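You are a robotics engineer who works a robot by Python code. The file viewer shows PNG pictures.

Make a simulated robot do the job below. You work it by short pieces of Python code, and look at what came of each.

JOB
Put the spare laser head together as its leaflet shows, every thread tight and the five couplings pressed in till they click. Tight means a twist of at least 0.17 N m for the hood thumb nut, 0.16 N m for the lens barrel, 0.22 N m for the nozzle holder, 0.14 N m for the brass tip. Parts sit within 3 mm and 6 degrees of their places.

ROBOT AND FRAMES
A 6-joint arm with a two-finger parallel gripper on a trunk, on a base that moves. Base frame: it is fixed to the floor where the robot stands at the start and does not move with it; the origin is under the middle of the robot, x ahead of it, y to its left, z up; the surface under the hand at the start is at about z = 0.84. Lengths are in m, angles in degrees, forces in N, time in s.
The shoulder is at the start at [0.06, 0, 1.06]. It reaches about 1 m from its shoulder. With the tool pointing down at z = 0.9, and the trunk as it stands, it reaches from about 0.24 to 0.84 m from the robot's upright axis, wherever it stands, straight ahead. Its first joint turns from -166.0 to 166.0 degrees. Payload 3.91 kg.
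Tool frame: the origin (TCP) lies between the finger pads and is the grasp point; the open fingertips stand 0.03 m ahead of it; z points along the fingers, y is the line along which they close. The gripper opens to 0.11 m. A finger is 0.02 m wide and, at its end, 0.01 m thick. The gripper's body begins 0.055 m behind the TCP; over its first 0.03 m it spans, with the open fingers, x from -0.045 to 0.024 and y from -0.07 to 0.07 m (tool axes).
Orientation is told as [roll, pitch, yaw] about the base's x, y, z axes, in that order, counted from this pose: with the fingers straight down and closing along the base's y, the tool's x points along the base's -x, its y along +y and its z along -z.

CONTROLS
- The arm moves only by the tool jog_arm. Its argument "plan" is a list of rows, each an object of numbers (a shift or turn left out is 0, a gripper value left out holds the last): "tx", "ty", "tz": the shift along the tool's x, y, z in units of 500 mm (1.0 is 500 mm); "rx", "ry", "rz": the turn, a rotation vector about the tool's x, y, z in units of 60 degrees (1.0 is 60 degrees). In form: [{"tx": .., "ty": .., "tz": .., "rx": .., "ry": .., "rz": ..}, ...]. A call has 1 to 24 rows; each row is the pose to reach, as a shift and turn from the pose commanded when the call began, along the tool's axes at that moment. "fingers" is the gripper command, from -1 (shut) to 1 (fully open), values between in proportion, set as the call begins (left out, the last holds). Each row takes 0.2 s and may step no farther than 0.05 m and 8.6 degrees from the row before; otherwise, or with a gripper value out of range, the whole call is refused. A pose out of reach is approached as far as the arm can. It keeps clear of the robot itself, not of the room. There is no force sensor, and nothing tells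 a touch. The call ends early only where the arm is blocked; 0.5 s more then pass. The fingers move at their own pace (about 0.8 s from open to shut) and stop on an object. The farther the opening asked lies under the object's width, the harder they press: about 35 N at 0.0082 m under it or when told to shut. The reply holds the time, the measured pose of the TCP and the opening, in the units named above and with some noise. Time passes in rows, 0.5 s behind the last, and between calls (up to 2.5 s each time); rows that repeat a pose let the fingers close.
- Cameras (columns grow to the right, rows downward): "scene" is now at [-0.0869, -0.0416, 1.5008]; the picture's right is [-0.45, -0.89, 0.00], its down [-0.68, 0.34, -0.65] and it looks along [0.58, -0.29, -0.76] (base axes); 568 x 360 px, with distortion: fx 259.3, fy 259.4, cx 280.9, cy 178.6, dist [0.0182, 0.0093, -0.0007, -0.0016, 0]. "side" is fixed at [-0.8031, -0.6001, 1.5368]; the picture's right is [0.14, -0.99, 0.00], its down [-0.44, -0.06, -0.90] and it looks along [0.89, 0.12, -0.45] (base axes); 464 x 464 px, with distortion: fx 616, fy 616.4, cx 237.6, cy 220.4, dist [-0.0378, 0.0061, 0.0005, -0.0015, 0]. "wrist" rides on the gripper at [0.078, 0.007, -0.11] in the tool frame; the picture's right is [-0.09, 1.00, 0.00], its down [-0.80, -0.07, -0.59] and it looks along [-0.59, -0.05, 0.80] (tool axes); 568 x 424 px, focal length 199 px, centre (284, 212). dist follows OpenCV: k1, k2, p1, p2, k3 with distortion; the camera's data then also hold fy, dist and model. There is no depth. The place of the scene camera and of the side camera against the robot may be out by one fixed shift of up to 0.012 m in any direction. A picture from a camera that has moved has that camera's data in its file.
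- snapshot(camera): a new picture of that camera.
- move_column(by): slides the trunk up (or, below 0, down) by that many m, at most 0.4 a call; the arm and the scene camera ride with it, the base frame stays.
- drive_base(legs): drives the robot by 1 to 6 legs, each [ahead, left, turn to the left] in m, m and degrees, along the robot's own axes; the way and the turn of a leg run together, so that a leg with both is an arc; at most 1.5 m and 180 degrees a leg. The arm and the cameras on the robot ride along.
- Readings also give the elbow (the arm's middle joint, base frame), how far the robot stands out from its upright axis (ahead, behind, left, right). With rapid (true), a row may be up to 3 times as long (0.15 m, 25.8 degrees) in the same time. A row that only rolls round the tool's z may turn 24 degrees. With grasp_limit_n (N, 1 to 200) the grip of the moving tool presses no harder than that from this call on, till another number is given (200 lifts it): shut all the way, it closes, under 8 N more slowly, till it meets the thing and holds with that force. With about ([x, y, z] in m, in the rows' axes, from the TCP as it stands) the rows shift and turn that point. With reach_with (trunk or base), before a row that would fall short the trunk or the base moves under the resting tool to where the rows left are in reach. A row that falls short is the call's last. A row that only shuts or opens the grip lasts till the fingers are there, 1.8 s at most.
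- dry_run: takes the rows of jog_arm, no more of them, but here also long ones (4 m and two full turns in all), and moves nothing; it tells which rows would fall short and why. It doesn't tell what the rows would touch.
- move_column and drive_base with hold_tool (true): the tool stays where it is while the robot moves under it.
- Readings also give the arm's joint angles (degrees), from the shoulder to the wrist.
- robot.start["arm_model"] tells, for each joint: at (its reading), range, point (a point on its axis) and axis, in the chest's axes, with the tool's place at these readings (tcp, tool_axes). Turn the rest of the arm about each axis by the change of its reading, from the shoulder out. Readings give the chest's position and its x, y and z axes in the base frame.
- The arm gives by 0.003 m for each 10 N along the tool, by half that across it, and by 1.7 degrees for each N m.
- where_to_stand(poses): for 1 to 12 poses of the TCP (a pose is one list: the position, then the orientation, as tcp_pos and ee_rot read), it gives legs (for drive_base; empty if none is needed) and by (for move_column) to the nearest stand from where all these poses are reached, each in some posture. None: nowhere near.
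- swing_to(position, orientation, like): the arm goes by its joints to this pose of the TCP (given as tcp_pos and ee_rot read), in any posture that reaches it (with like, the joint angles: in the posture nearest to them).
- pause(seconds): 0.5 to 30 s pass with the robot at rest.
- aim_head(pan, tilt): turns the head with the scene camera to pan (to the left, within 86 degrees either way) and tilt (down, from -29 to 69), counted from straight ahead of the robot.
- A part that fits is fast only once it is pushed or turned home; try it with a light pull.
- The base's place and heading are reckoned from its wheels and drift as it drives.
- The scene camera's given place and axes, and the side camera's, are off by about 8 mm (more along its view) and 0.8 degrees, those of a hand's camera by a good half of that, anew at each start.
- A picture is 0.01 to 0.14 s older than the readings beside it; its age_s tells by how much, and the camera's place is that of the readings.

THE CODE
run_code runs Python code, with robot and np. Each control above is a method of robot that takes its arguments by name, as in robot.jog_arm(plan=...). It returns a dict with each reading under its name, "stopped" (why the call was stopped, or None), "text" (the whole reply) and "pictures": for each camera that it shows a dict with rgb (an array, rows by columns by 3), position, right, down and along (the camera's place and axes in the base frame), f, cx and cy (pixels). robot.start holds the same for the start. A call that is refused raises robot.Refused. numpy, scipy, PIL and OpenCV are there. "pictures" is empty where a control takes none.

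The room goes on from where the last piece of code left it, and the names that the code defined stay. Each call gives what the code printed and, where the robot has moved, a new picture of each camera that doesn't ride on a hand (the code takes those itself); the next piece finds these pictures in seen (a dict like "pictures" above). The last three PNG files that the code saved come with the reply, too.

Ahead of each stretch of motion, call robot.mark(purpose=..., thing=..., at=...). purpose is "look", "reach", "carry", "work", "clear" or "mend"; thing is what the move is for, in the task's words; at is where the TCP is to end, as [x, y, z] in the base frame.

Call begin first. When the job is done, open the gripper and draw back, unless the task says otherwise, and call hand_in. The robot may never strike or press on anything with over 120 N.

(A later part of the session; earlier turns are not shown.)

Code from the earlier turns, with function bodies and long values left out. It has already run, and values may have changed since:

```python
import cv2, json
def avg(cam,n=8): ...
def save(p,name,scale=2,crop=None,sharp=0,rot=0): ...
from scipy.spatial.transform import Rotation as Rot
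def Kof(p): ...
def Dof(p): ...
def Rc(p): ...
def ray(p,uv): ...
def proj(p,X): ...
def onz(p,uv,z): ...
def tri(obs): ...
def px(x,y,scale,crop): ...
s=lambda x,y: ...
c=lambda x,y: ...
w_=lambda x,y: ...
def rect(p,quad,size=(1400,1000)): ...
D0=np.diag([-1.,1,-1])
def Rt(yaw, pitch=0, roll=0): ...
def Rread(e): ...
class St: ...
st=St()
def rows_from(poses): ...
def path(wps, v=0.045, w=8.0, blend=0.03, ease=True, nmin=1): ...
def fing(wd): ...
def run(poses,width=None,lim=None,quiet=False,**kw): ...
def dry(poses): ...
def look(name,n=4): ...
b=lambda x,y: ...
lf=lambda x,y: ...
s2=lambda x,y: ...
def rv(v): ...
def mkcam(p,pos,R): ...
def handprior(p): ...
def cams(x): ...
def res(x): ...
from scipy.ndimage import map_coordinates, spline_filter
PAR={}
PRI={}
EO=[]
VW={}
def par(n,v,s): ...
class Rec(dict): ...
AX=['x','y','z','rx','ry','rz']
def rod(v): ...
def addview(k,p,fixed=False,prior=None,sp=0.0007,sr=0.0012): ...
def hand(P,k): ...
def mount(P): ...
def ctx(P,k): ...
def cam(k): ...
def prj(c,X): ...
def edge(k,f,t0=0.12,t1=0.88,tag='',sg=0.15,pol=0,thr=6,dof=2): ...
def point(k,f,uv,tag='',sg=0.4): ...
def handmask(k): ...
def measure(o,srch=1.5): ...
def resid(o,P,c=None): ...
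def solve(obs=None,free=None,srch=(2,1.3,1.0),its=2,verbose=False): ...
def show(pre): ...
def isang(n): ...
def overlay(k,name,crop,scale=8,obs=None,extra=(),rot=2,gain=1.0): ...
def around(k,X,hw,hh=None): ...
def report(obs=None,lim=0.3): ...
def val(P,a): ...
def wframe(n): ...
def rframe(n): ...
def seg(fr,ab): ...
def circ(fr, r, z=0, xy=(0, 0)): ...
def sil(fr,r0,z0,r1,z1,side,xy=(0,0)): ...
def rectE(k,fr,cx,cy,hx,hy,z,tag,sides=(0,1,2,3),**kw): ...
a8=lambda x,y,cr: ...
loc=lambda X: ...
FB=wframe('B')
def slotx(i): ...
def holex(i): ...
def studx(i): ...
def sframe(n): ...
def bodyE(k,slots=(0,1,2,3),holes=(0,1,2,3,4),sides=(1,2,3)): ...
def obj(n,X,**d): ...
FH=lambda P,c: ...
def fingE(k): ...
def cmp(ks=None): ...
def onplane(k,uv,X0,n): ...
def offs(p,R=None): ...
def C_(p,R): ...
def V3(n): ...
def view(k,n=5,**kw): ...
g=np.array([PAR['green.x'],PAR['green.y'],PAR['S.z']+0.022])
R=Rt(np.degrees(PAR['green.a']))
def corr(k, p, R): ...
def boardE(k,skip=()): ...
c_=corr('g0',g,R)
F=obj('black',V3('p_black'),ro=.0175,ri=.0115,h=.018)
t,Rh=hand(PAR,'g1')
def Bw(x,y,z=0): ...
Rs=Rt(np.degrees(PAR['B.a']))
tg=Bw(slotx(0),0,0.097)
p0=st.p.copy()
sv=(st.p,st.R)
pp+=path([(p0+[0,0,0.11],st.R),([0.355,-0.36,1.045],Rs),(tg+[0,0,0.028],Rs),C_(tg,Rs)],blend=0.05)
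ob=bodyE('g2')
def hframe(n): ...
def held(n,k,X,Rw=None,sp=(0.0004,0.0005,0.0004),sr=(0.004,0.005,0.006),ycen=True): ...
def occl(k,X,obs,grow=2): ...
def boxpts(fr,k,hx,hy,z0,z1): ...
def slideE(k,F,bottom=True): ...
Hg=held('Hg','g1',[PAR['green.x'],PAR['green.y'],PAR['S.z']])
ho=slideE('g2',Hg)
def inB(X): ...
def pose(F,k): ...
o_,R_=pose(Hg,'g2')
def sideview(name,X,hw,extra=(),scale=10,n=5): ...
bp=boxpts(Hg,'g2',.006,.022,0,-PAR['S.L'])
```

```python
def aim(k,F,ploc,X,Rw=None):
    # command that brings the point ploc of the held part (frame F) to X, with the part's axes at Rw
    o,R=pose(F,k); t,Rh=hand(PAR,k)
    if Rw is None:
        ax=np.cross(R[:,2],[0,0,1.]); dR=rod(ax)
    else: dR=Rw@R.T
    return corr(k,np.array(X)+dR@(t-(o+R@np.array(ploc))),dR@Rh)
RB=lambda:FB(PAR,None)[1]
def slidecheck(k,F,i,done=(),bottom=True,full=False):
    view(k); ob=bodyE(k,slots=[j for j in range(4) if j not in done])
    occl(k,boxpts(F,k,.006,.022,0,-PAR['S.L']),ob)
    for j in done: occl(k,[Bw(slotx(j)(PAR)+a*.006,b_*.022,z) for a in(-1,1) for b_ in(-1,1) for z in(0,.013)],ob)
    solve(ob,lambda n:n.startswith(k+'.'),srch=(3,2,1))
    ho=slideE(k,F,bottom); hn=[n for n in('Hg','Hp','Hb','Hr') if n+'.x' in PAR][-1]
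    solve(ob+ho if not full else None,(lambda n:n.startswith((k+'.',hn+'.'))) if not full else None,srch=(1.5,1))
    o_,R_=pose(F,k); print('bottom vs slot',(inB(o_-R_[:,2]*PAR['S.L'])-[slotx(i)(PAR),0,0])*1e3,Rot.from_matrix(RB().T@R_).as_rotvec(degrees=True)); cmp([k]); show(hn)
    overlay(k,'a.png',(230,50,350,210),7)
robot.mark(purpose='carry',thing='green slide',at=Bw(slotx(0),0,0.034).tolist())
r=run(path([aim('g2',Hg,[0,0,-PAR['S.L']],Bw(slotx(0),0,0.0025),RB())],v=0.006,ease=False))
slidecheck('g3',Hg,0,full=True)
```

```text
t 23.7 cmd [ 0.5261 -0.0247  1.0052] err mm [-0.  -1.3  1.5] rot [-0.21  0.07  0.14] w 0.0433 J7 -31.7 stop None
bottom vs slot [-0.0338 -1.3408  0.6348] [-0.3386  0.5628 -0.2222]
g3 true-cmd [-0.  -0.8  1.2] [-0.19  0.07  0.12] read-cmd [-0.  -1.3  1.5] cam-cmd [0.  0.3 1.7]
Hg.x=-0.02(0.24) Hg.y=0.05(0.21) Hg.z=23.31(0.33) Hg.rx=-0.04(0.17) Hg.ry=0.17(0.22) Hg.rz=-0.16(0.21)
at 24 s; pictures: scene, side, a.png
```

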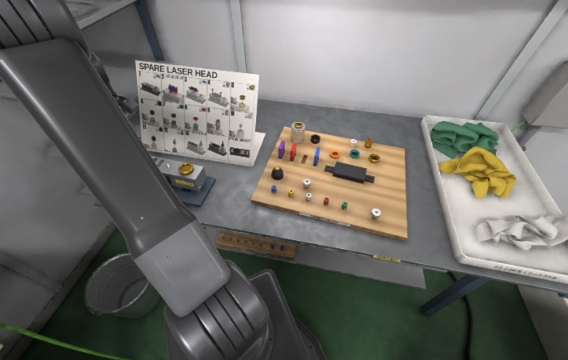

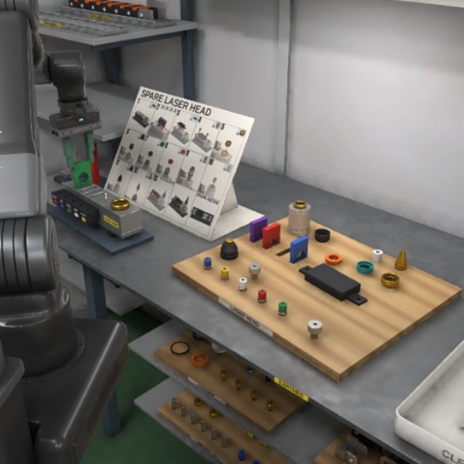

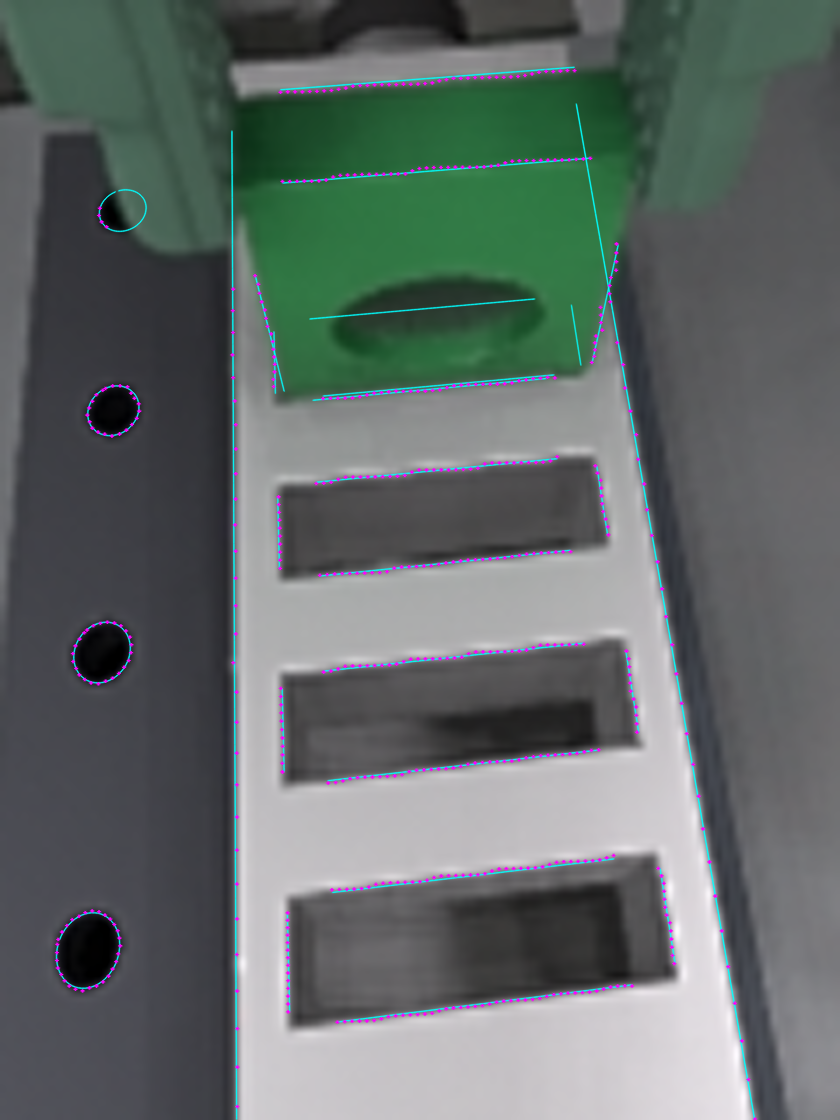

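```python
AM=robot.start['arm_model']; JI=[0,1,3,4,5,6]
AMp=np.array(AM['point']);AMa=np.array(AM['axis']);AM0=np.array(AM['at']);AMR=np.array(AM['tool_axes']).T
U,_,Vt=np.linalg.svd(AMR);AMR=U@Vt
CH=np.array([-0.1125,-0.1548,1.0602])
def fk(q):
    p=np.array(AM['tcp']);R=AMR
    for j,i in reversed(list(enumerate(JI))):
        Q=rod(AMa[i]/np.linalg.norm(AMa[i])*np.radians(q[j]-AM0[i])); p=AMp[i]+Q@(p-AMp[i]);R=Q@R
    return p+CH,R
def jac(q):
    p,R=fk(q);J=np.zeros((6,6))
    for j in range(6):
        q2=np.array(q,float);q2[j]+=1e-3;p2,R2=fk(q2);J[:3,j]=(p2-p)/1e-3;J[3:,j]=Rot.from_matrix(R2@R.T).as_rotvec()/1e-3
    return J
def ik(p,R,q):
    q=np.array(q,float)
    for it in range(8):
        p1,R1=fk(q);e=np.r_[p-p1,Rot.from_matrix(R@R1.T).as_rotvec()]
        if np.abs(e).max()<1e-7:break
        q=q+np.linalg.solve(jac(q),e)
    return q
def jtab(ks=None):
    prev=None
    for k in ks or VW:
        if VW[k]['fixed']:continue
        p=VW[k]['p'];qr=np.array(p['read']['joint angles'])[JI];qc=ik(p['cp'],p['cR'],qr);qt=ik(*hand(PAR,k),qr)
        print('%5s'%k,'dq',np.round(qc-prev,2) if prev is not None else '','\n      true-cmd',np.round(qt-qc,2),'read-cmd',np.round(qr-qc,2),'chest',np.round((p['read']['chest position']-CH)*1e3,1));prev=qc
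jtab()
```

```text
W1 dq  
      true-cmd [-0.02  0.02 -0.04  0.03  0.08  0.01] read-cmd [ 0.01 -0.15  0.08 -0.02  0.15 -0.01] chest [-0.4  1.1  0. ]
 leaf dq [  5.58   9.51  19.94 -51.62 -50.4   67.61] 
      true-cmd [ 0.04 -0.18 -0.1   0.74 -0.04 -0.85] read-cmd [ 0.03 -0.37  0.14  0.3  -0.04 -0.42] chest [-0.2  1.   0. ]
   b0 dq [  31.08    2.61  -15.83   51.61   34.18 -112.27] 
      true-cmd [ 0.06 -0.14  0.31  0.09 -0.01 -0.09] read-cmd [ 0.05 -0.38  0.48  0.1  -0.02 -0.15] chest [ 1.8 -0.5 -0.2]
   b1 dq [ 11.3   10.05  -5.76  -0.01  -4.29 -53.29] 
      true-cmd [ 0.17 -0.3   0.42 -0.04 -0.04 -0.17] read-cmd [ 0.26 -0.52  0.53  0.   -0.03 -0.26] chest [ 1.8 -1.  -0.2]
   g0 dq [ 0.78  5.15  1.21  0.01 -6.46 -0.67] 
      true-cmd [ 0.14  0.21 -0.14 -0.06  0.29 -0.23] read-cmd [ 0.18 -0.17  0.12  0.09  0.23 -0.28] chest [ 0.5 -2.2  0.1]
   g1 dq [ 0.03 -0.47  0.58  0.02 -0.41  0.11] 
      true-cmd [ 0.02 -0.01  0.15 -0.33  0.07  0.12] read-cmd [ 0.05 -0.3   0.45 -0.32  0.04  0.2 ] chest [ 0.4 -2.2  0.1]
   g2 dq [-54.29  -4.7   -7.53  -0.15  12.59  52.9 ] 
      true-cmd [ 0.17 -0.24 -0.05  0.4   0.36 -0.6 ] read-cmd [ 0.24 -0.7   0.37  0.33  0.25 -0.6 ] chest [ 1.5  1.5 -0.2]
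   g3 dq [-0.12  0.86  0.42 -0.26 -1.25  0.64] 
      true-cmd [ 0.02 -0.05 -0.09 -0.17  0.27 -0.07] read-cmd [ 0.06 -0.47  0.35 -0.22  0.11 -0.14] chest [ 1.5  1.5 -0.2]
at 24 s; pictures: none, as the robot has not moved
```

```python
d=RB()@np.array([0.0,0.0012,0.0])
r=run([(st.p+d,st.R)])
slidecheck('g4',Hg,0); jtab(['g3','g4'])
```

```text
t 24.2 cmd [ 0.5252 -0.024   1.0052] err mm [-0.9 -1.5  1.4] rot [-0.21  0.07  0.14] w 0.0433 J7 -31.6 stop None
bottom vs slot [-0.3156 -0.0744 -0.5792] [-0.3751  0.4244 -0.3385]
g4 true-cmd [-0.3 -1.   0.1] [-0.23  0.07  0.16] read-cmd [-0.9 -1.5  1.4] cam-cmd [-0.2 -0.  -0.8]
Hg.x=0.01(0.17) Hg.y=0.04(0.15) Hg.z=23.38(0.29) Hg.rx=-0.03(0.19) Hg.ry=0.01(0.11) Hg.rz=-0.00(0.24)
   g3 dq  
      true-cmd [ 0.02 -0.05 -0.09 -0.17  0.27 -0.07] read-cmd [ 0.06 -0.47  0.35 -0.22  0.11 -0.14] chest [ 1.5  1.5 -0.2]
   g4 dq [-0.1  -0.09  0.16 -0.   -0.08  0.1 ] 
      true-cmd [ 0.01 -0.02  0.06 -0.21  0.1  -0.09] read-cmd [ 0.06 -0.48  0.49 -0.21 -0.02 -0.14] chest [ 1.5  1.5 -0.2]
at 24 s; pictures: scene, side, a.png
```

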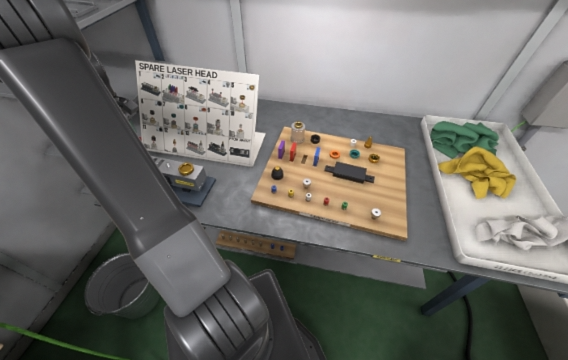

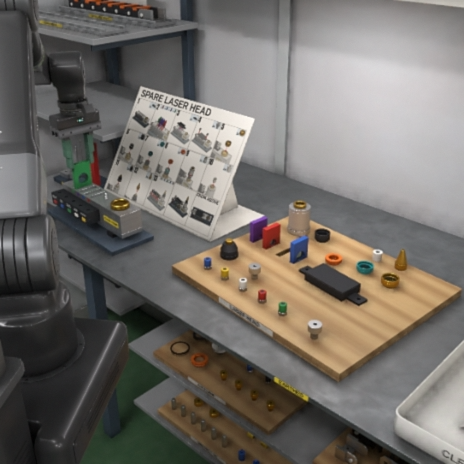

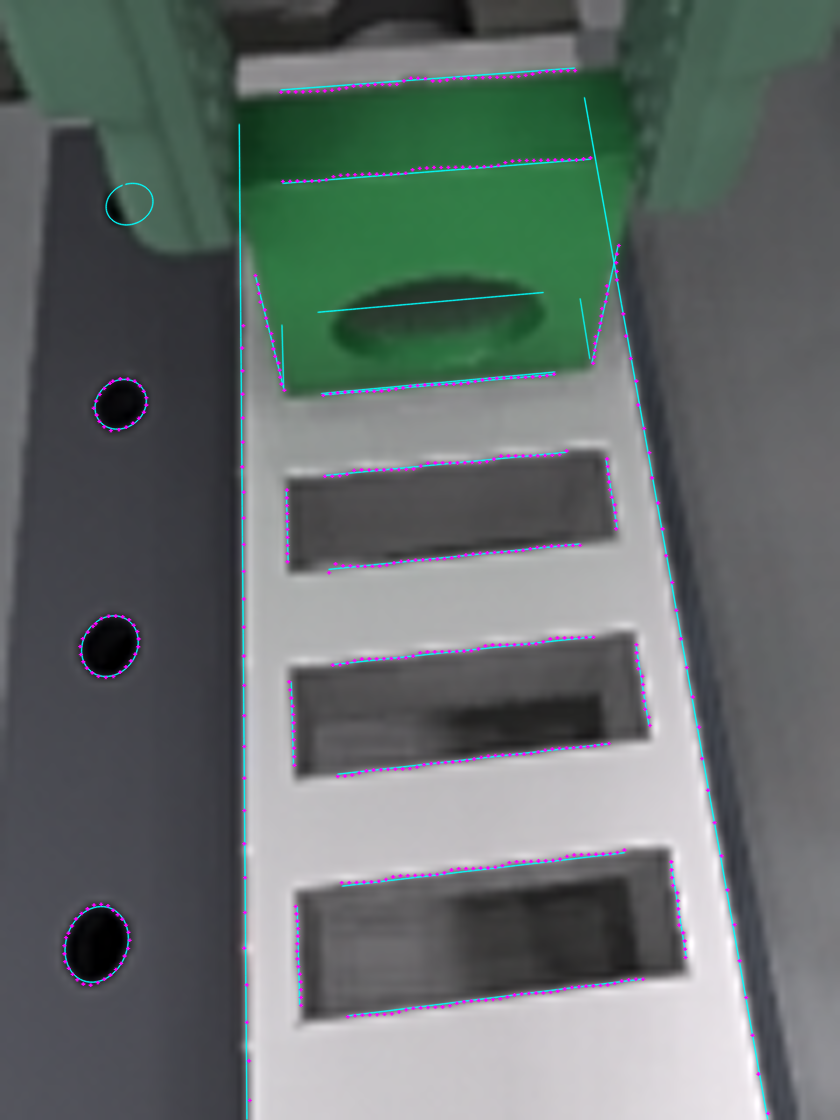

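```python
d=RB()@np.array([0.0002,0.0,-0.007])
r=run(path([(st.p+d,st.R)],v=0.0025,ease=False))
slidecheck('g5',Hg,0,bottom=False); jtab(['g4','g5'])
```

```text
t 25.8 cmd [ 0.5253 -0.0238  0.9982] err mm [-1.2 -2.1  1.5] rot [-0.17 -0.35  0.24] w 0.0433 J7 -31.5 stop None
bottom vs slot [ 0.3733  0.1163 -7.3632] [-0.6694 -0.1441 -0.2092]
g5 true-cmd [-1.1 -0.9  0.6] [-0.1  -0.37  0.23] read-cmd [-1.2 -2.1  1.5] cam-cmd [-2.5  0.2  1.3]
Hg.x=-0.10(0.17) Hg.y=0.00(0.14) Hg.z=23.66(0.29) Hg.rx=-0.00(0.20) Hg.ry=-0.19(0.24) Hg.rz=-0.06(0.26)
   g4 dq  
      true-cmd [ 0.01 -0.02  0.06 -0.21  0.1  -0.09] read-cmd [ 0.06 -0.48  0.49 -0.21 -0.02 -0.14] chest [ 1.5  1.5 -0.2]
   g5 dq [-0.01  0.5   0.34 -0.   -0.84  0.02] 
      true-cmd [-0.03 -0.32  0.55 -0.24 -0.54 -0.1 ] read-cmd [-0.03 -0.78  1.04 -0.31 -0.68 -0.06] chest [ 1.8  1.5 -0.2]
at 26 s; pictures: scene, side, a.png
```

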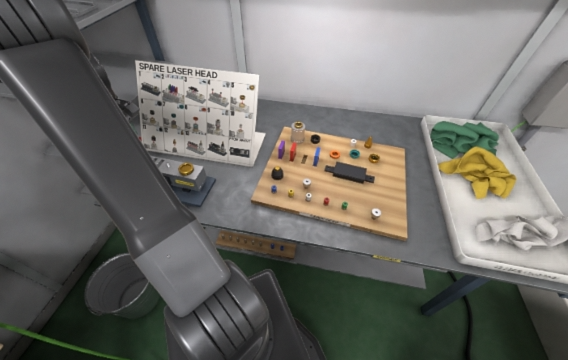

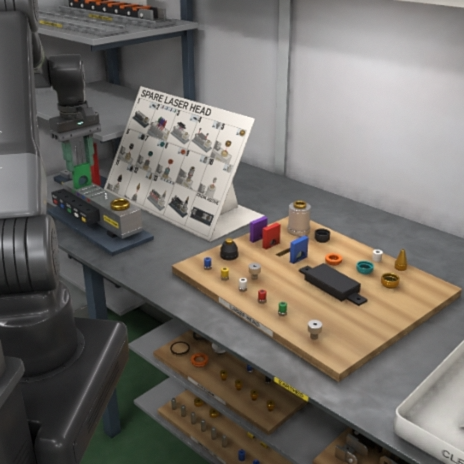

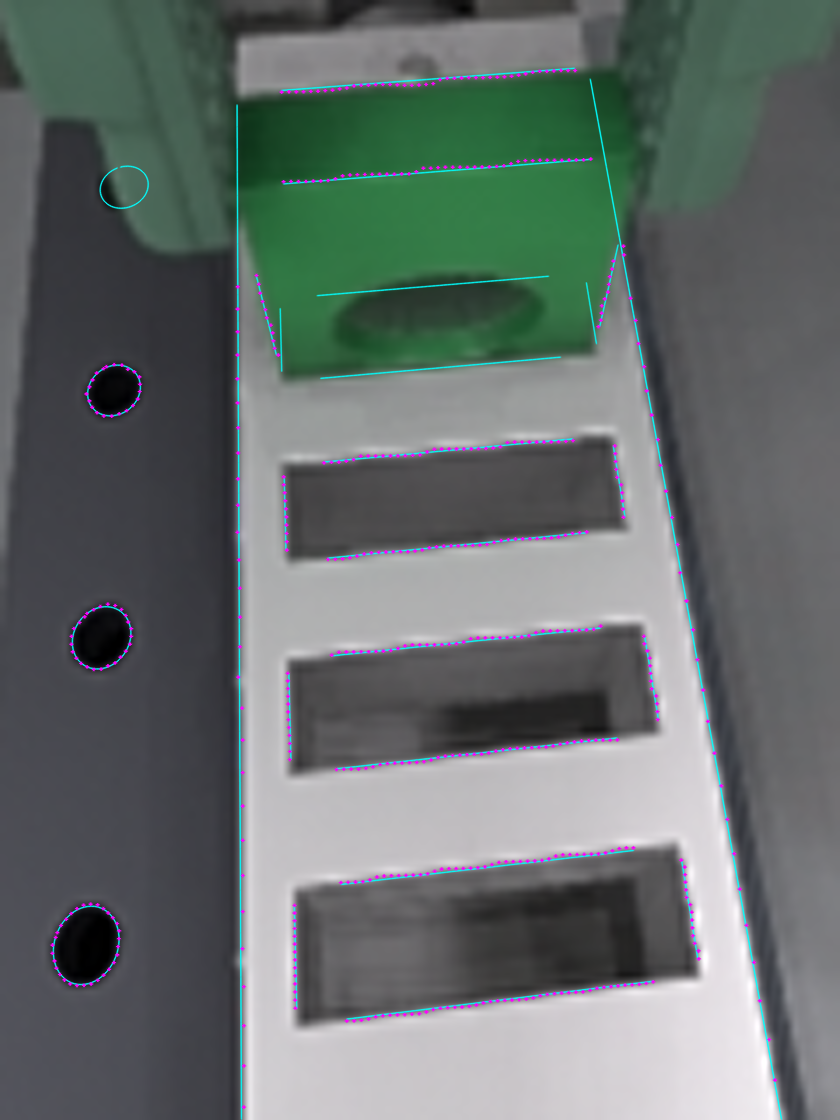

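```python
robot.mark(purpose='carry',thing='green slide',at=Bw(slotx(0),0,0.034).tolist())
d=RB()@np.array([-0.0002,-0.0006,-0.044]); Rn=rod(RB()@np.radians([0.25,0.05,0.1]))@st.R
r=run(path([(st.p+d,Rn)],v=0.009))
view('g6');k='g6'
ob=bodyE(k,slots=(1,2,3));occl(k,boxpts(Hg,k,.006,.022,0,-.014),ob)
solve(ob,lambda n:n.startswith(k+'.'),srch=(3,2,1)); VW[k]['contact']=True
par('gs.x',Bw(slotx(0),0)[0],.0003);par('gs.y',Bw(slotx(0),0)[1],.0003);par('gs.z',0.931,.005);par('gs.a',PAR['B.a'],.005)
ho=rectE(k,wframe('gs'),0,0,'S.hx','S.hy',0,'ht',sides=(0,2),thr=4)
for o in ho:o['nomask']=True
solve(ho,lambda n:n.startswith('gs.'),srch=(3,2,1)); print('top of slide',inB(V3('gs'))*1e3,'held model',inB(pose(Hg,k)[0])*1e3); cmp([k])
overlay(k,'a.png',(210,20,370,230),6)
```

```text
t 27.3 cmd [ 0.5256 -0.0244  0.9542] err mm [-0.3  0.8  6. ] rot [-0.3  -0.44  0.14] w 0.0433 J7 -31.5 stop None
top of slide [167.083   -0.0001  15.7946] held model [167.662    0.3496  15.2998]
g6 true-cmd [-0.8 -0.4  4.7] [-0.36 -0.37  0.18] read-cmd [-0.3  0.8  6. ] cam-cmd [-0.7  0.4  3.8]
at 27 s; pictures: scene, side, a.png
```

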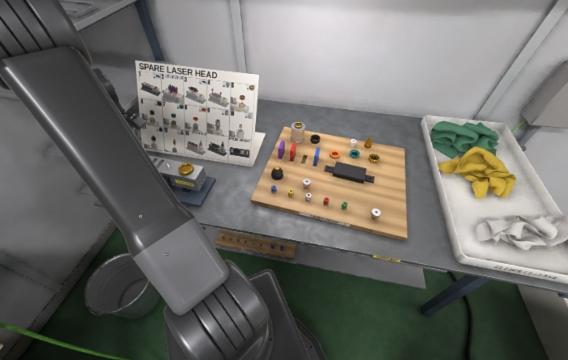

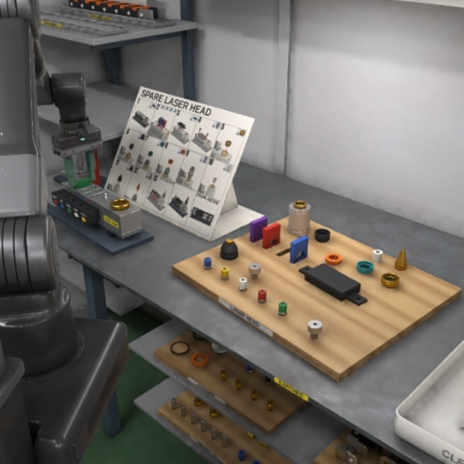

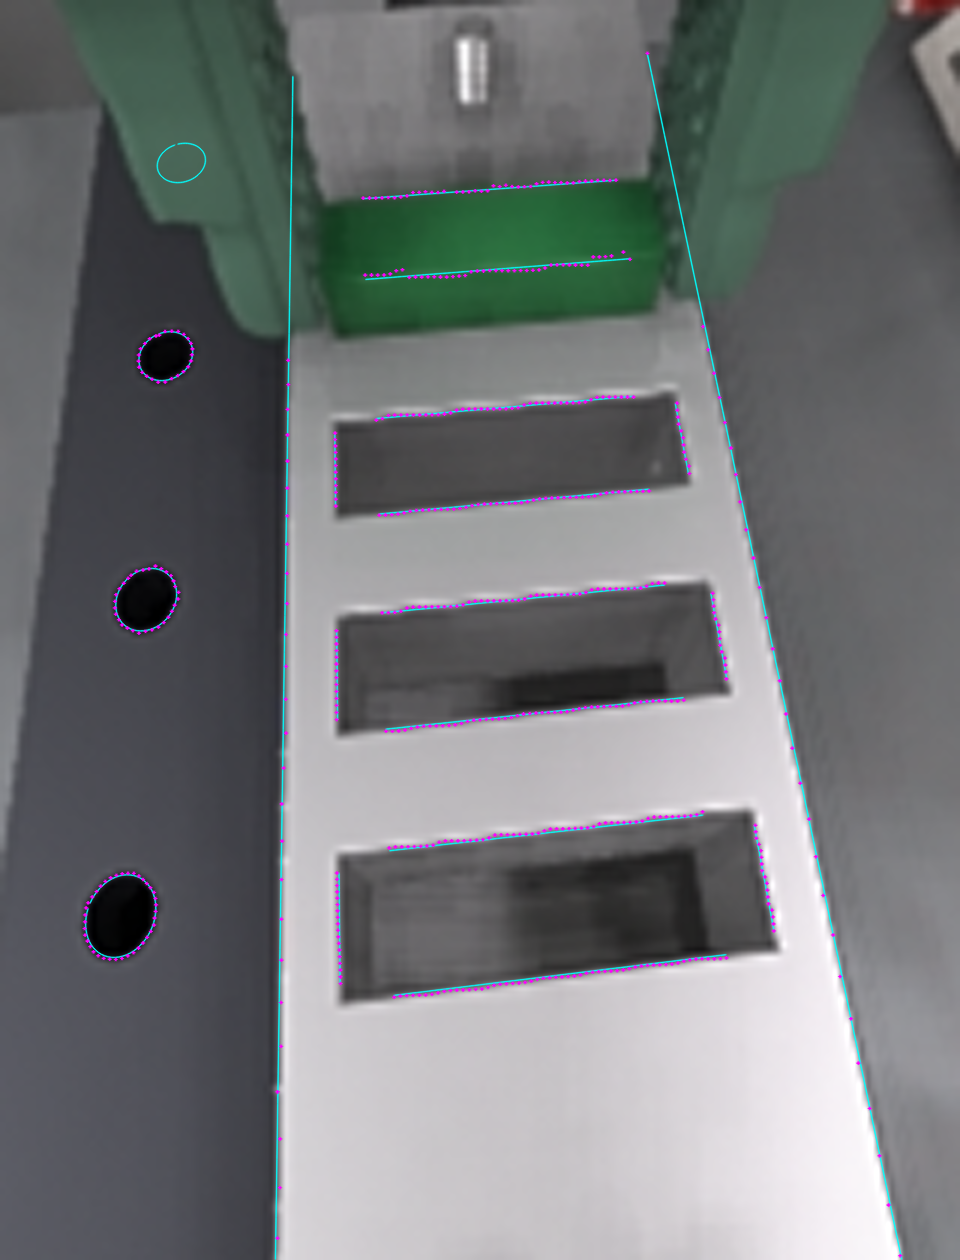

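```python
def chain(*legs):
    sv=(st.p,st.R); out=[]
    for l in legs:
        pp=l() if callable(l) else l
        out+=pp; st.p,st.R=np.array(pp[-1][0]),pp[-1][1]
    st.p,st.R=sv; return out
UP=np.array([0,0,1.])
VIA=np.array([0.355,-0.36,0])
def to_slide(n,prev):
    global g,R
    g=np.array([PAR[n+'.x'],PAR[n+'.y'],PAR['S.z']+0.021]); R=Rt(np.degrees(PAR[n+'.a']))
    robot.mark(purpose='clear',thing=prev+' slide',at=(st.p+0.05*UP).tolist())
    p0=st.p.copy()
    run([(p0+0.002*UP,st.R)]*2+[(p0+0.006*UP,st.R),(p0+0.025*UP,st.R),(p0+0.05*UP,st.R)],width=0.058)
    robot.mark(purpose='reach',thing=n+' slide',at=g.tolist())
    run(chain(lambda:path([(VIA+1.0*UP,R),C_(g+0.06*UP,R),C_(g+0.02*UP,R)],blend=0.05),lambda:path([C_(g,R)],v=0.012,ease=False)))
def grip_slide(n,k,gone):
    view(k); ob=boardE(k,gone)+[edge(k,circ(rframe('black'),'black.ro'),-0.2,0.2,'bl_o',pol=1),edge(k,circ(rframe('black'),'black.ro',lambda P:-P['black.h']),0.3,0.7,'bl_b',pol=1)]
    for m in('cyel','cblue','nutA'): ob.append(edge(k,circ(rframe(m),m+'.ri'),0,0.98,m,pol=1,dof=3))
    solve(ob,lambda n:n.startswith(k+'.'),srch=(3,2,1)); cmp([k])
    t,Rh=hand(PAR,k);q=Rh.T@(np.array([PAR[n+'.x'],PAR[n+'.y'],PAR['S.z']])-t);print('slide top in hand',q*1e3)
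    overlay(k,'a.png',(110,0,460,260),4); return q
to_slide('purple','green'); q=grip_slide('purple','p0',('green',))
```

```text
t 28.8 cmd [ 0.5256 -0.0244  1.0042] err mm [-2.9 -0.8  1.8] rot [-0.08  0.15  0.14] w 0.0581 J7 -32.0 stop None
t 33.0 cmd [ 0.4308 -0.4749  0.9277] err mm [-0.3  0.3 -0.2] rot [ 0.06 -0.02  0.08] w 0.0581 J7 -77.3 stop None
p0 true-cmd [-0.5  0.4 -0.1] [ 0.03 -0.06  0.  ] read-cmd [-0.3  0.3 -0.2] cam-cmd [ 0.5  0.3 -0.6]
slide top in hand [ 1.5651  0.6724 21.3599]
at 33 s; pictures: scene, side, a.png
```

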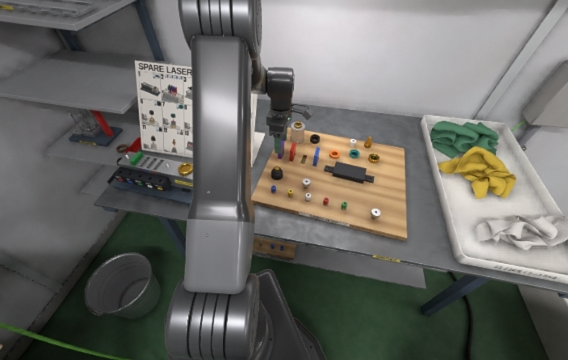

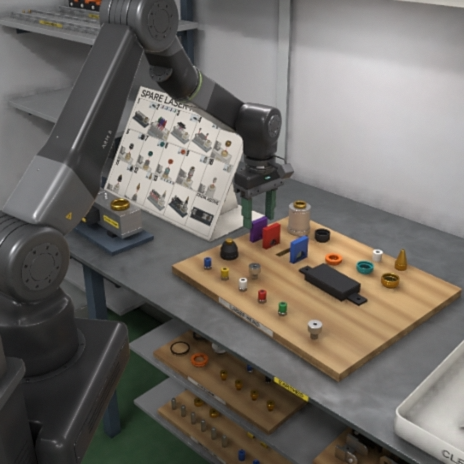

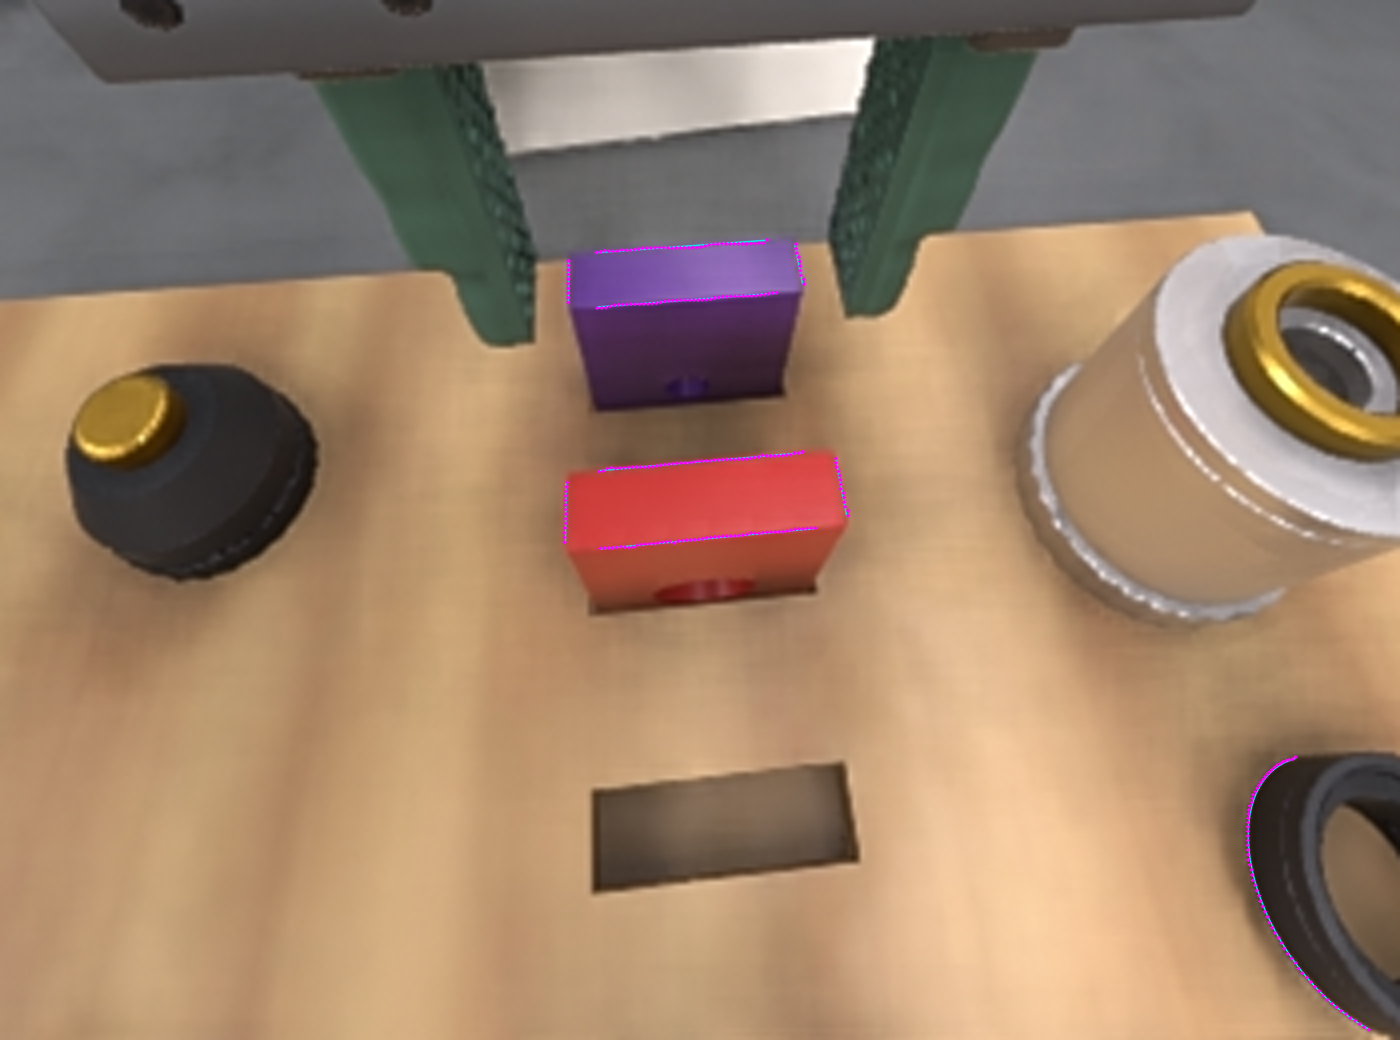

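```python
def C_(p,R): return np.array(p,float)-np.array([-0.0005,-0.0003,0.0004]),R
def close(lim,d=np.zeros(3),n=1,width=0):
    return run([(st.p+d,st.R)]*n,width=width,lim=lim)
def carry_slide(n,hn,i,k0,k1,done):
    global Hs
    view(k1); gone=[m for m,j in(('green',0),('purple',1),('blue',2),('red',3)) if j<=i]
    ob=boardE(k1,gone)+[edge(k1,circ(rframe('black'),'black.ro'),-0.2,0.2,'bl_o',pol=1),edge(k1,circ(rframe('black'),'black.ro',lambda P:-P['black.h']),0.3,0.7,'bl_b',pol=1)]
    for m in('cyel','cblue','nutA'): ob.append(edge(k1,circ(rframe(m),m+'.ri'),0,0.98,m,pol=1,dof=3))
    t0,R0=hand(PAR,k0); VW[k1]['t']=t0+(VW[k1]['p']['cp']-VW[k0]['p']['cp']); VW[k1]['R']=R0
    solve(ob,lambda n:n.startswith(k1+'.'),srch=(2,1)); VW[k1]['contact']=True
    Hs=held(hn,k1,[PAR[n+'.x'],PAR[n+'.y'],PAR['S.z']]); show(hn)
    Rs=Rt(np.degrees(PAR['B.a'])); q=np.array([PAR[hn+'.'+a] for a in'xyz'])+[0,0,PAR['S.L']]
    tg=Bw(slotx(i),0,0.004)-Rs@q; p0=st.p.copy()
    robot.mark(purpose='carry',thing=n+' slide',at=(tg-0.05*UP).tolist())
    run(chain(lambda:path([(p0+0.025*UP,st.R)],v=0.0125,ease=False),lambda:path([(p0+0.11*UP,st.R),(VIA+1.045*UP,Rs),(tg+0.04*UP,Rs),C_(tg+0.008*UP,Rs)],blend=0.04),lambda:path([C_(tg,Rs)],v=0.004,ease=False)))
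r=close(20,st.R@np.array([0.0007,0.0005,0]))
carry_slide('purple','Hp',1,'p0','p1',(0,))
slidecheck('p2',Hs,1,done=(0,))
```

```text
t 35.0 cmd [ 0.43   -0.4751  0.9277] err mm [-0.3 -0.2  0.7] rot [-0.03  0.18 -0.02] w 0.0434 J7 -77.2 stop None
Hp.x=0.61(0.00) Hp.y=0.00(0.00) Hp.z=21.76(0.00) Hp.rx=0.00(0.00) Hp.ry=0.19(0.00) Hp.rz=0.00(0.00)
t 39.7 cmd [ 0.5109 -0.0434  1.0079] err mm [-1.2  0.5  0.4] rot [-0.09  0.2  -0.16] w 0.0434 J7 -33.4 stop None
bottom vs slot [-1.4219  0.9648  3.0715] [ 0.0414  1.0985 -0.1043]
p2 true-cmd [-1.4 -0.  -0.2] [-0.14  0.2  -0.16] read-cmd [-1.2  0.5  0.4] cam-cmd [-2.8 -0.8  0.4]
Hp.x=0.36(0.18) Hp.y=0.01(0.16) Hp.z=22.05(0.29) Hp.rx=0.03(0.19) Hp.ry=0.87(0.12) Hp.rz=-0.06(0.24)
at 40 s; pictures: scene, side, a.png
```

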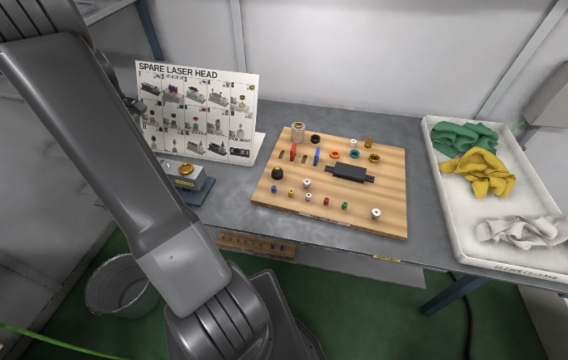

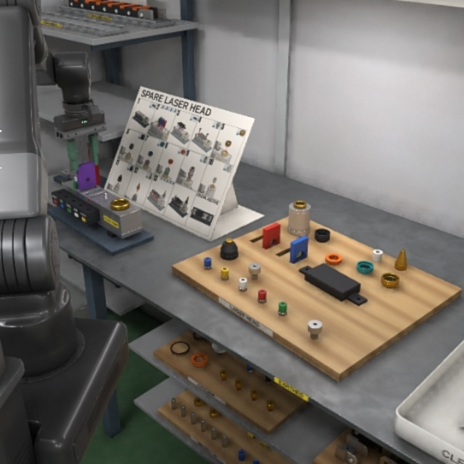

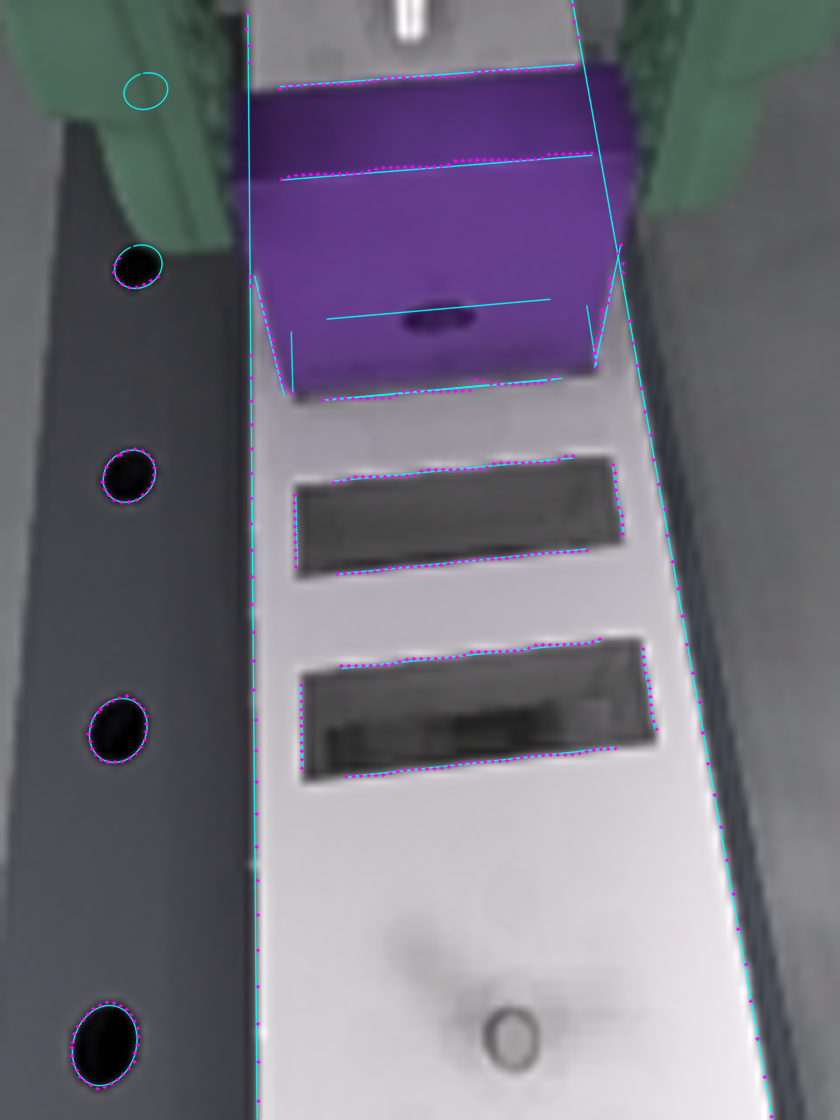

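```python
import inspect
_src='''
def measure(o,srch=1.5):
    if o['kind']!='e': return
    k=o['k']; c=ctx(PAR,k); f=o['f']
    u=prj(c,f(PAR,np.linspace(o['t0'],o['t1'],30),c)); L=np.linalg.norm(np.diff(u,axis=0),axis=1).sum()
    t=np.linspace(o['t0'],o['t1'],int(np.clip(L/1.0,4,70)))
    X=f(PAR,t,c); u=prj(c,X); d=prj(c,f(PAR,t+1e-4,c))-u; d/=np.linalg.norm(d,axis=1)[:,None]+1e-12; n=np.stack([-d[:,1],d[:,0]],1)
    m=handmask(k); H,W=m.shape; ok=(u[:,0]>2)&(u[:,0]<W-3)&(u[:,1]>2)&(u[:,1]<H-3)&((X-c['c'])@c['Rc'][:,2]>0.02)
    if not o.get('nomask'): ok[ok]&=m[np.round(u[ok,1]).astype(int),np.round(u[ok,0]).astype(int)]==0
    if o.get('vis'): ok&=o['vis'](X,u,c)
    t,u,n=t[ok],u[ok],n[ok]
    if len(t)<3: o['t']=None; return
    s=np.arange(-srch-1,srch+1.001,0.125); Q=u[:,None,:]+s[None,:,None]*n[:,None,:]
    I=np.stack([map_coordinates(sp,[Q[...,1],Q[...,0]],order=3,prefilter=False,mode='nearest') for sp in VW[k]['sp']],-1)
    if o.get('chroma'): I=I-I.mean(-1,keepdims=True)
    G=(I[:,8:]-I[:,:-8]); s2_=s[4:-4]
    g=np.sqrt((G**2).mean(-1)) if not o['pol'] else np.maximum(o['pol']*G.mean(-1),0)
    pk=(g[:,1:-1]>=g[:,:-2])&(g[:,1:-1]>g[:,2:]); sc=np.where(pk,g[:,1:-1]*np.exp(-0.5*(s2_[1:-1]/srch)**2),0)
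    j=sc.argmax(1)+1; i=np.arange(len(t)); a,b_,c_=g[i,j-1],g[i,j],g[i,j+1]
    off=s2_[j]+0.125*0.5*(a-c_)/(a-2*b_+c_-1e-9); ok=(sc.max(1)>0)&(b_>o['thr'])
    if ok.sum()<3: o['t']=None; return
    o['t']=t[ok];o['n']=n[ok];o['m']=u[ok]+off[ok,None]*n[ok]; o['s']=o['sg']*np.sqrt(max(ok.sum()/o['dof'],1))
'''
exec(_src)
def slideE(k,F,bottom=True):
    ob=rectE(k,F,0,0,'S.hx','S.hy',0,'ht',sides=(0,2),sg=0.12,thr=4)
    if bottom:
        ob+=rectE(k,F,0,0,'S.hx','S.hy',lambda P:-P['S.L'],'hb',sides=(2,),sg=0.35,thr=2); ob[-1]['chroma']=True
    for s_ in(-1,1): ob.append(edge(k,seg(F,lambda P,s_=s_:[[-P['S.hx'],s_*P['S.hy'],0],[-P['S.hx'],s_*P['S.hy'],-P['S.L']]]),0.35,0.95 if bottom else 0.75,'hs%d'%s_,sg=0.15))
    for o in ob:o['nomask']=True
    return ob
for o in EO:
    if o['tag']=='hb2': o['chroma']=True;o['sg']=0.35;o['thr']=2
EO[:]=[o for o in EO if not(o['k'] in('g3','g4','g5','g6') and o['tag'].startswith('h') and not o['tag'].startswith('hole'))]
PAR['Hp.ry']=PRI['Hp.ry'][0]
solve(srch=(1.5,1)); show('Hp');show('S.');show('m.');show('B.')
o_,R_=pose(Hs,'p2'); print('bottom vs slot',(inB(o_-R_[:,2]*PAR['S.L'])-[slotx(1)(PAR),0,0])*1e3,Rot.from_matrix(RB().T@R_).as_rotvec(degrees=True)); cmp()
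overlay('p2','a.png',(250,130,330,200),14);
```

```text
Hp.x=0.30(0.23) Hp.y=0.02(0.22) Hp.z=22.07(0.32) Hp.rx=0.00(0.19) Hp.ry=0.13(0.22) Hp.rz=-0.02(0.26)
S.hx=5.94(0.01) S.hy=21.97(0.03) S.z=906.26(0.41) S.L=61.73(0.69)
m.x=1.30(0.24) m.y=-1.63(0.24) m.z=0.85(0.33) m.rx=0.53(0.05) m.ry=-0.14(0.05) m.rz=0.34(0.04)
B.x=420.28(1.63) B.y=-155.89(2.02) B.z=920.44(0.46) B.a=51.30(0.05) B.s0=131.21(2.56) B.sp=23.95(0.04) B.sx=6.24(0.02) B.sy=22.21(0.04) B.hw=28.17(0.06) B.x0=-41.14(2.57) B.x1=217.01(5.00) B.h0=133.41(2.56) B.hp=33.98(0.05) B.hy=47.93(0.08) B.hz=-13.92(0.14) B.hr=3.91(0.02) B.ri=15.50(0.00) B.ro=22.50(0.00) B.rz_=11.00(0.00) B.sd=70.00(0.00) B.sr=3.00(0.00) B.sh=16.00(0.00) B.mw=63.00(0.00)
bottom vs slot [-0.4505  0.9651  3.7142] [ 0.0718  0.3577 -0.1786]
W1 true-cmd [-0.2  0.2  0.3] [0.   0.04 0.01] read-cmd [ 0.  -0.3 -0.8] cam-cmd [0.4 0.9 0.3]
leaf true-cmd [-0.3 -0.1  1.3] [0.2  0.07 0.21] read-cmd [-0.1  1.2  1.1] cam-cmd [-1.  -0.3  1.1]
b0 true-cmd [-1.9  0.5 -0.5] [0.15 0.12 0.01] read-cmd [-2.6  0.6  0.2] cam-cmd [-1.9  0.3 -1.6]
b1 true-cmd [-3.  -0.1  0.7] [-0.    0.06  0.01] read-cmd [-2.8 -0.3  0.3] cam-cmd [-4.  -0.7  1.3]
g0 true-cmd [-1.1 -1.  -1.5] [0.15 0.29 0.12] read-cmd [-2.4 -1.9 -1.1] cam-cmd [-1.  -0.1 -0.8]
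g1 true-cmd [-1.4 -0.3 -0.4] [-0.11  0.32  0.04] read-cmd [-1.5 -0.2 -0. ] cam-cmd [-1.1  1.  -0.9]
g2 true-cmd [-1.  -0.7  2.6] [0.33 0.19 0.28] read-cmd [-0.5 -1.   2.4] cam-cmd [-0.4 -1.   1.9]
g3 true-cmd [-0.1 -0.6  1.6] [-0.18  0.08  0.13] read-cmd [-0.  -1.3  1.5] cam-cmd [-0.   0.3  1.7]
g4 true-cmd [-0.4 -0.9  0.4] [-0.22  0.07  0.15] read-cmd [-0.9 -1.5  1.4] cam-cmd [-0.2 -0.  -0.8]
g5 true-cmd [-1.2 -0.8  1. ] [-0.1  -0.37  0.22] read-cmd [-1.2 -2.1  1.5] cam-cmd [-2.5  0.2  1.3]
g6 true-cmd [-0.9 -0.2  5. ] [-0.35 -0.37  0.17] read-cmd [-0.3  0.8  6. ] cam-cmd [-0.7  0.4  3.8]
p0 true-cmd [-0.3  0.4 -0.2] [ 0.04 -0.06  0.04] read-cmd [-0.3  0.3 -0.2] cam-cmd [ 0.4  0.4 -0.6]
p1 true-cmd [-1.2  0.8  0.2] [0.05 0.02 0.01] read-cmd [-0.3 -0.2  0.7] cam-cmd [-0.3  1.3  0.1]
p2 true-cmd [-1.5  0.1  0.1] [-0.14  0.2  -0.16] read-cmd [-1.2  0.5  0.4] cam-cmd [-2.8 -0.8  0.4]
at 40 s; pictures: a.png
```

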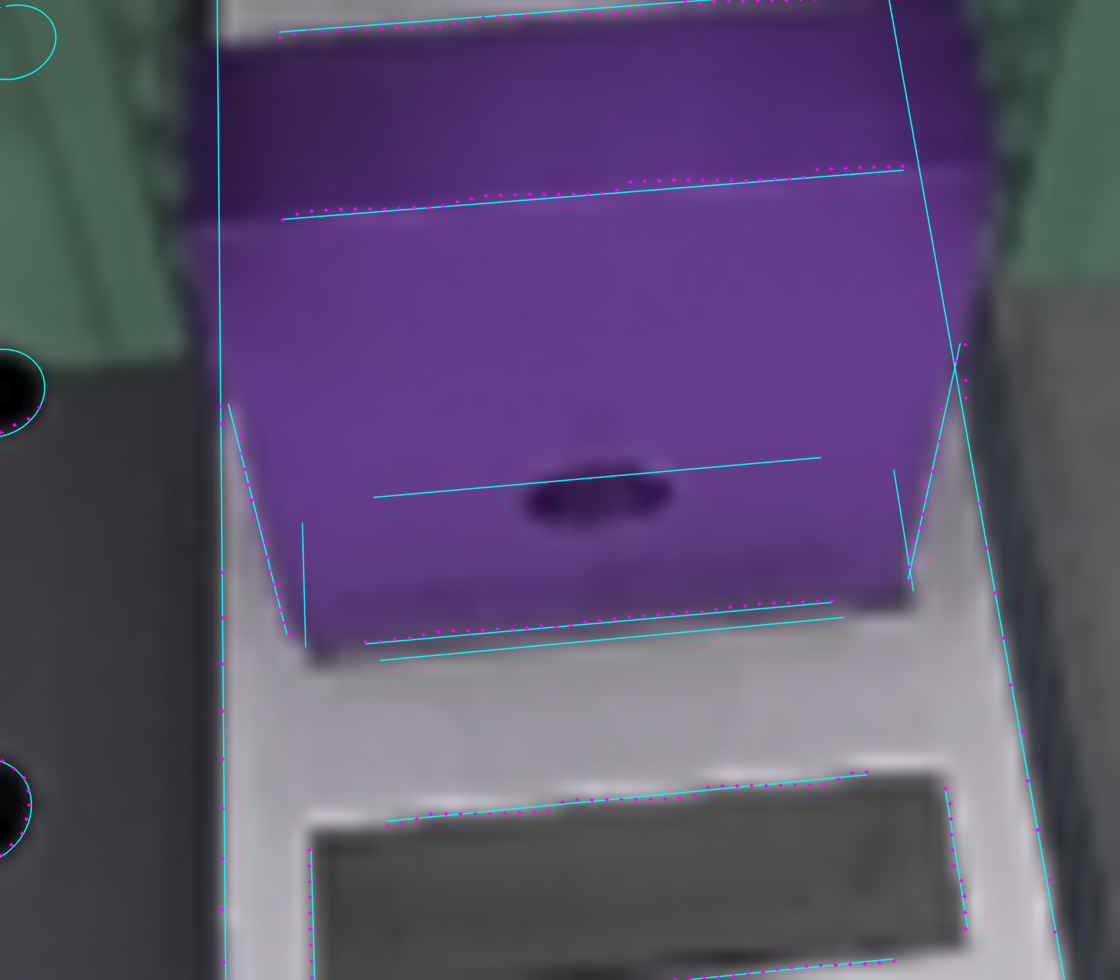

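```python
def enter_slide(k,i,gain=0.9,depth=0.006):
    o_,R_=pose(Hs,k); e=inB(o_-R_[:,2]*PAR['S.L'])-[slotx(i)(PAR),0,0]
    a=st.p-RB()@np.array([gain*e[0],gain*e[1],0])
    return run([(a-UP*e[2]*0.35,st.R),(a-UP*e[2]*0.7,st.R),(a-UP*(e[2]+0.0005),st.R),(a-UP*(e[2]+0.003),st.R),(a-UP*(e[2]+depth),st.R)])
r=enter_slide('p2',1)
slidecheck('p3',Hs,1,done=(0,),bottom=False)
```

```text
t 40.9 cmd [ 0.5118 -0.0437  0.9982] err mm [-1.2  0.8 -0.5] rot [-0.09  0.2  -0.16] w 0.0434 J7 -33.4 stop None
bottom vs slot [ 0.2876  0.1016 -6.424 ] [ 0.0863  0.5121 -0.1579]
p3 true-cmd [-1.2  0.4 -0.3] [-0.15  0.21 -0.17] read-cmd [-1.2  0.8 -0.5] cam-cmd [-1.5  1.4 -1.6]
Hp.x=0.27(0.17) Hp.y=0.00(0.14) Hp.z=22.12(0.28) Hp.rx=-0.02(0.20) Hp.ry=0.26(0.24) Hp.rz=-0.05(0.26)
at 41 s; pictures: scene, side, a.png
```

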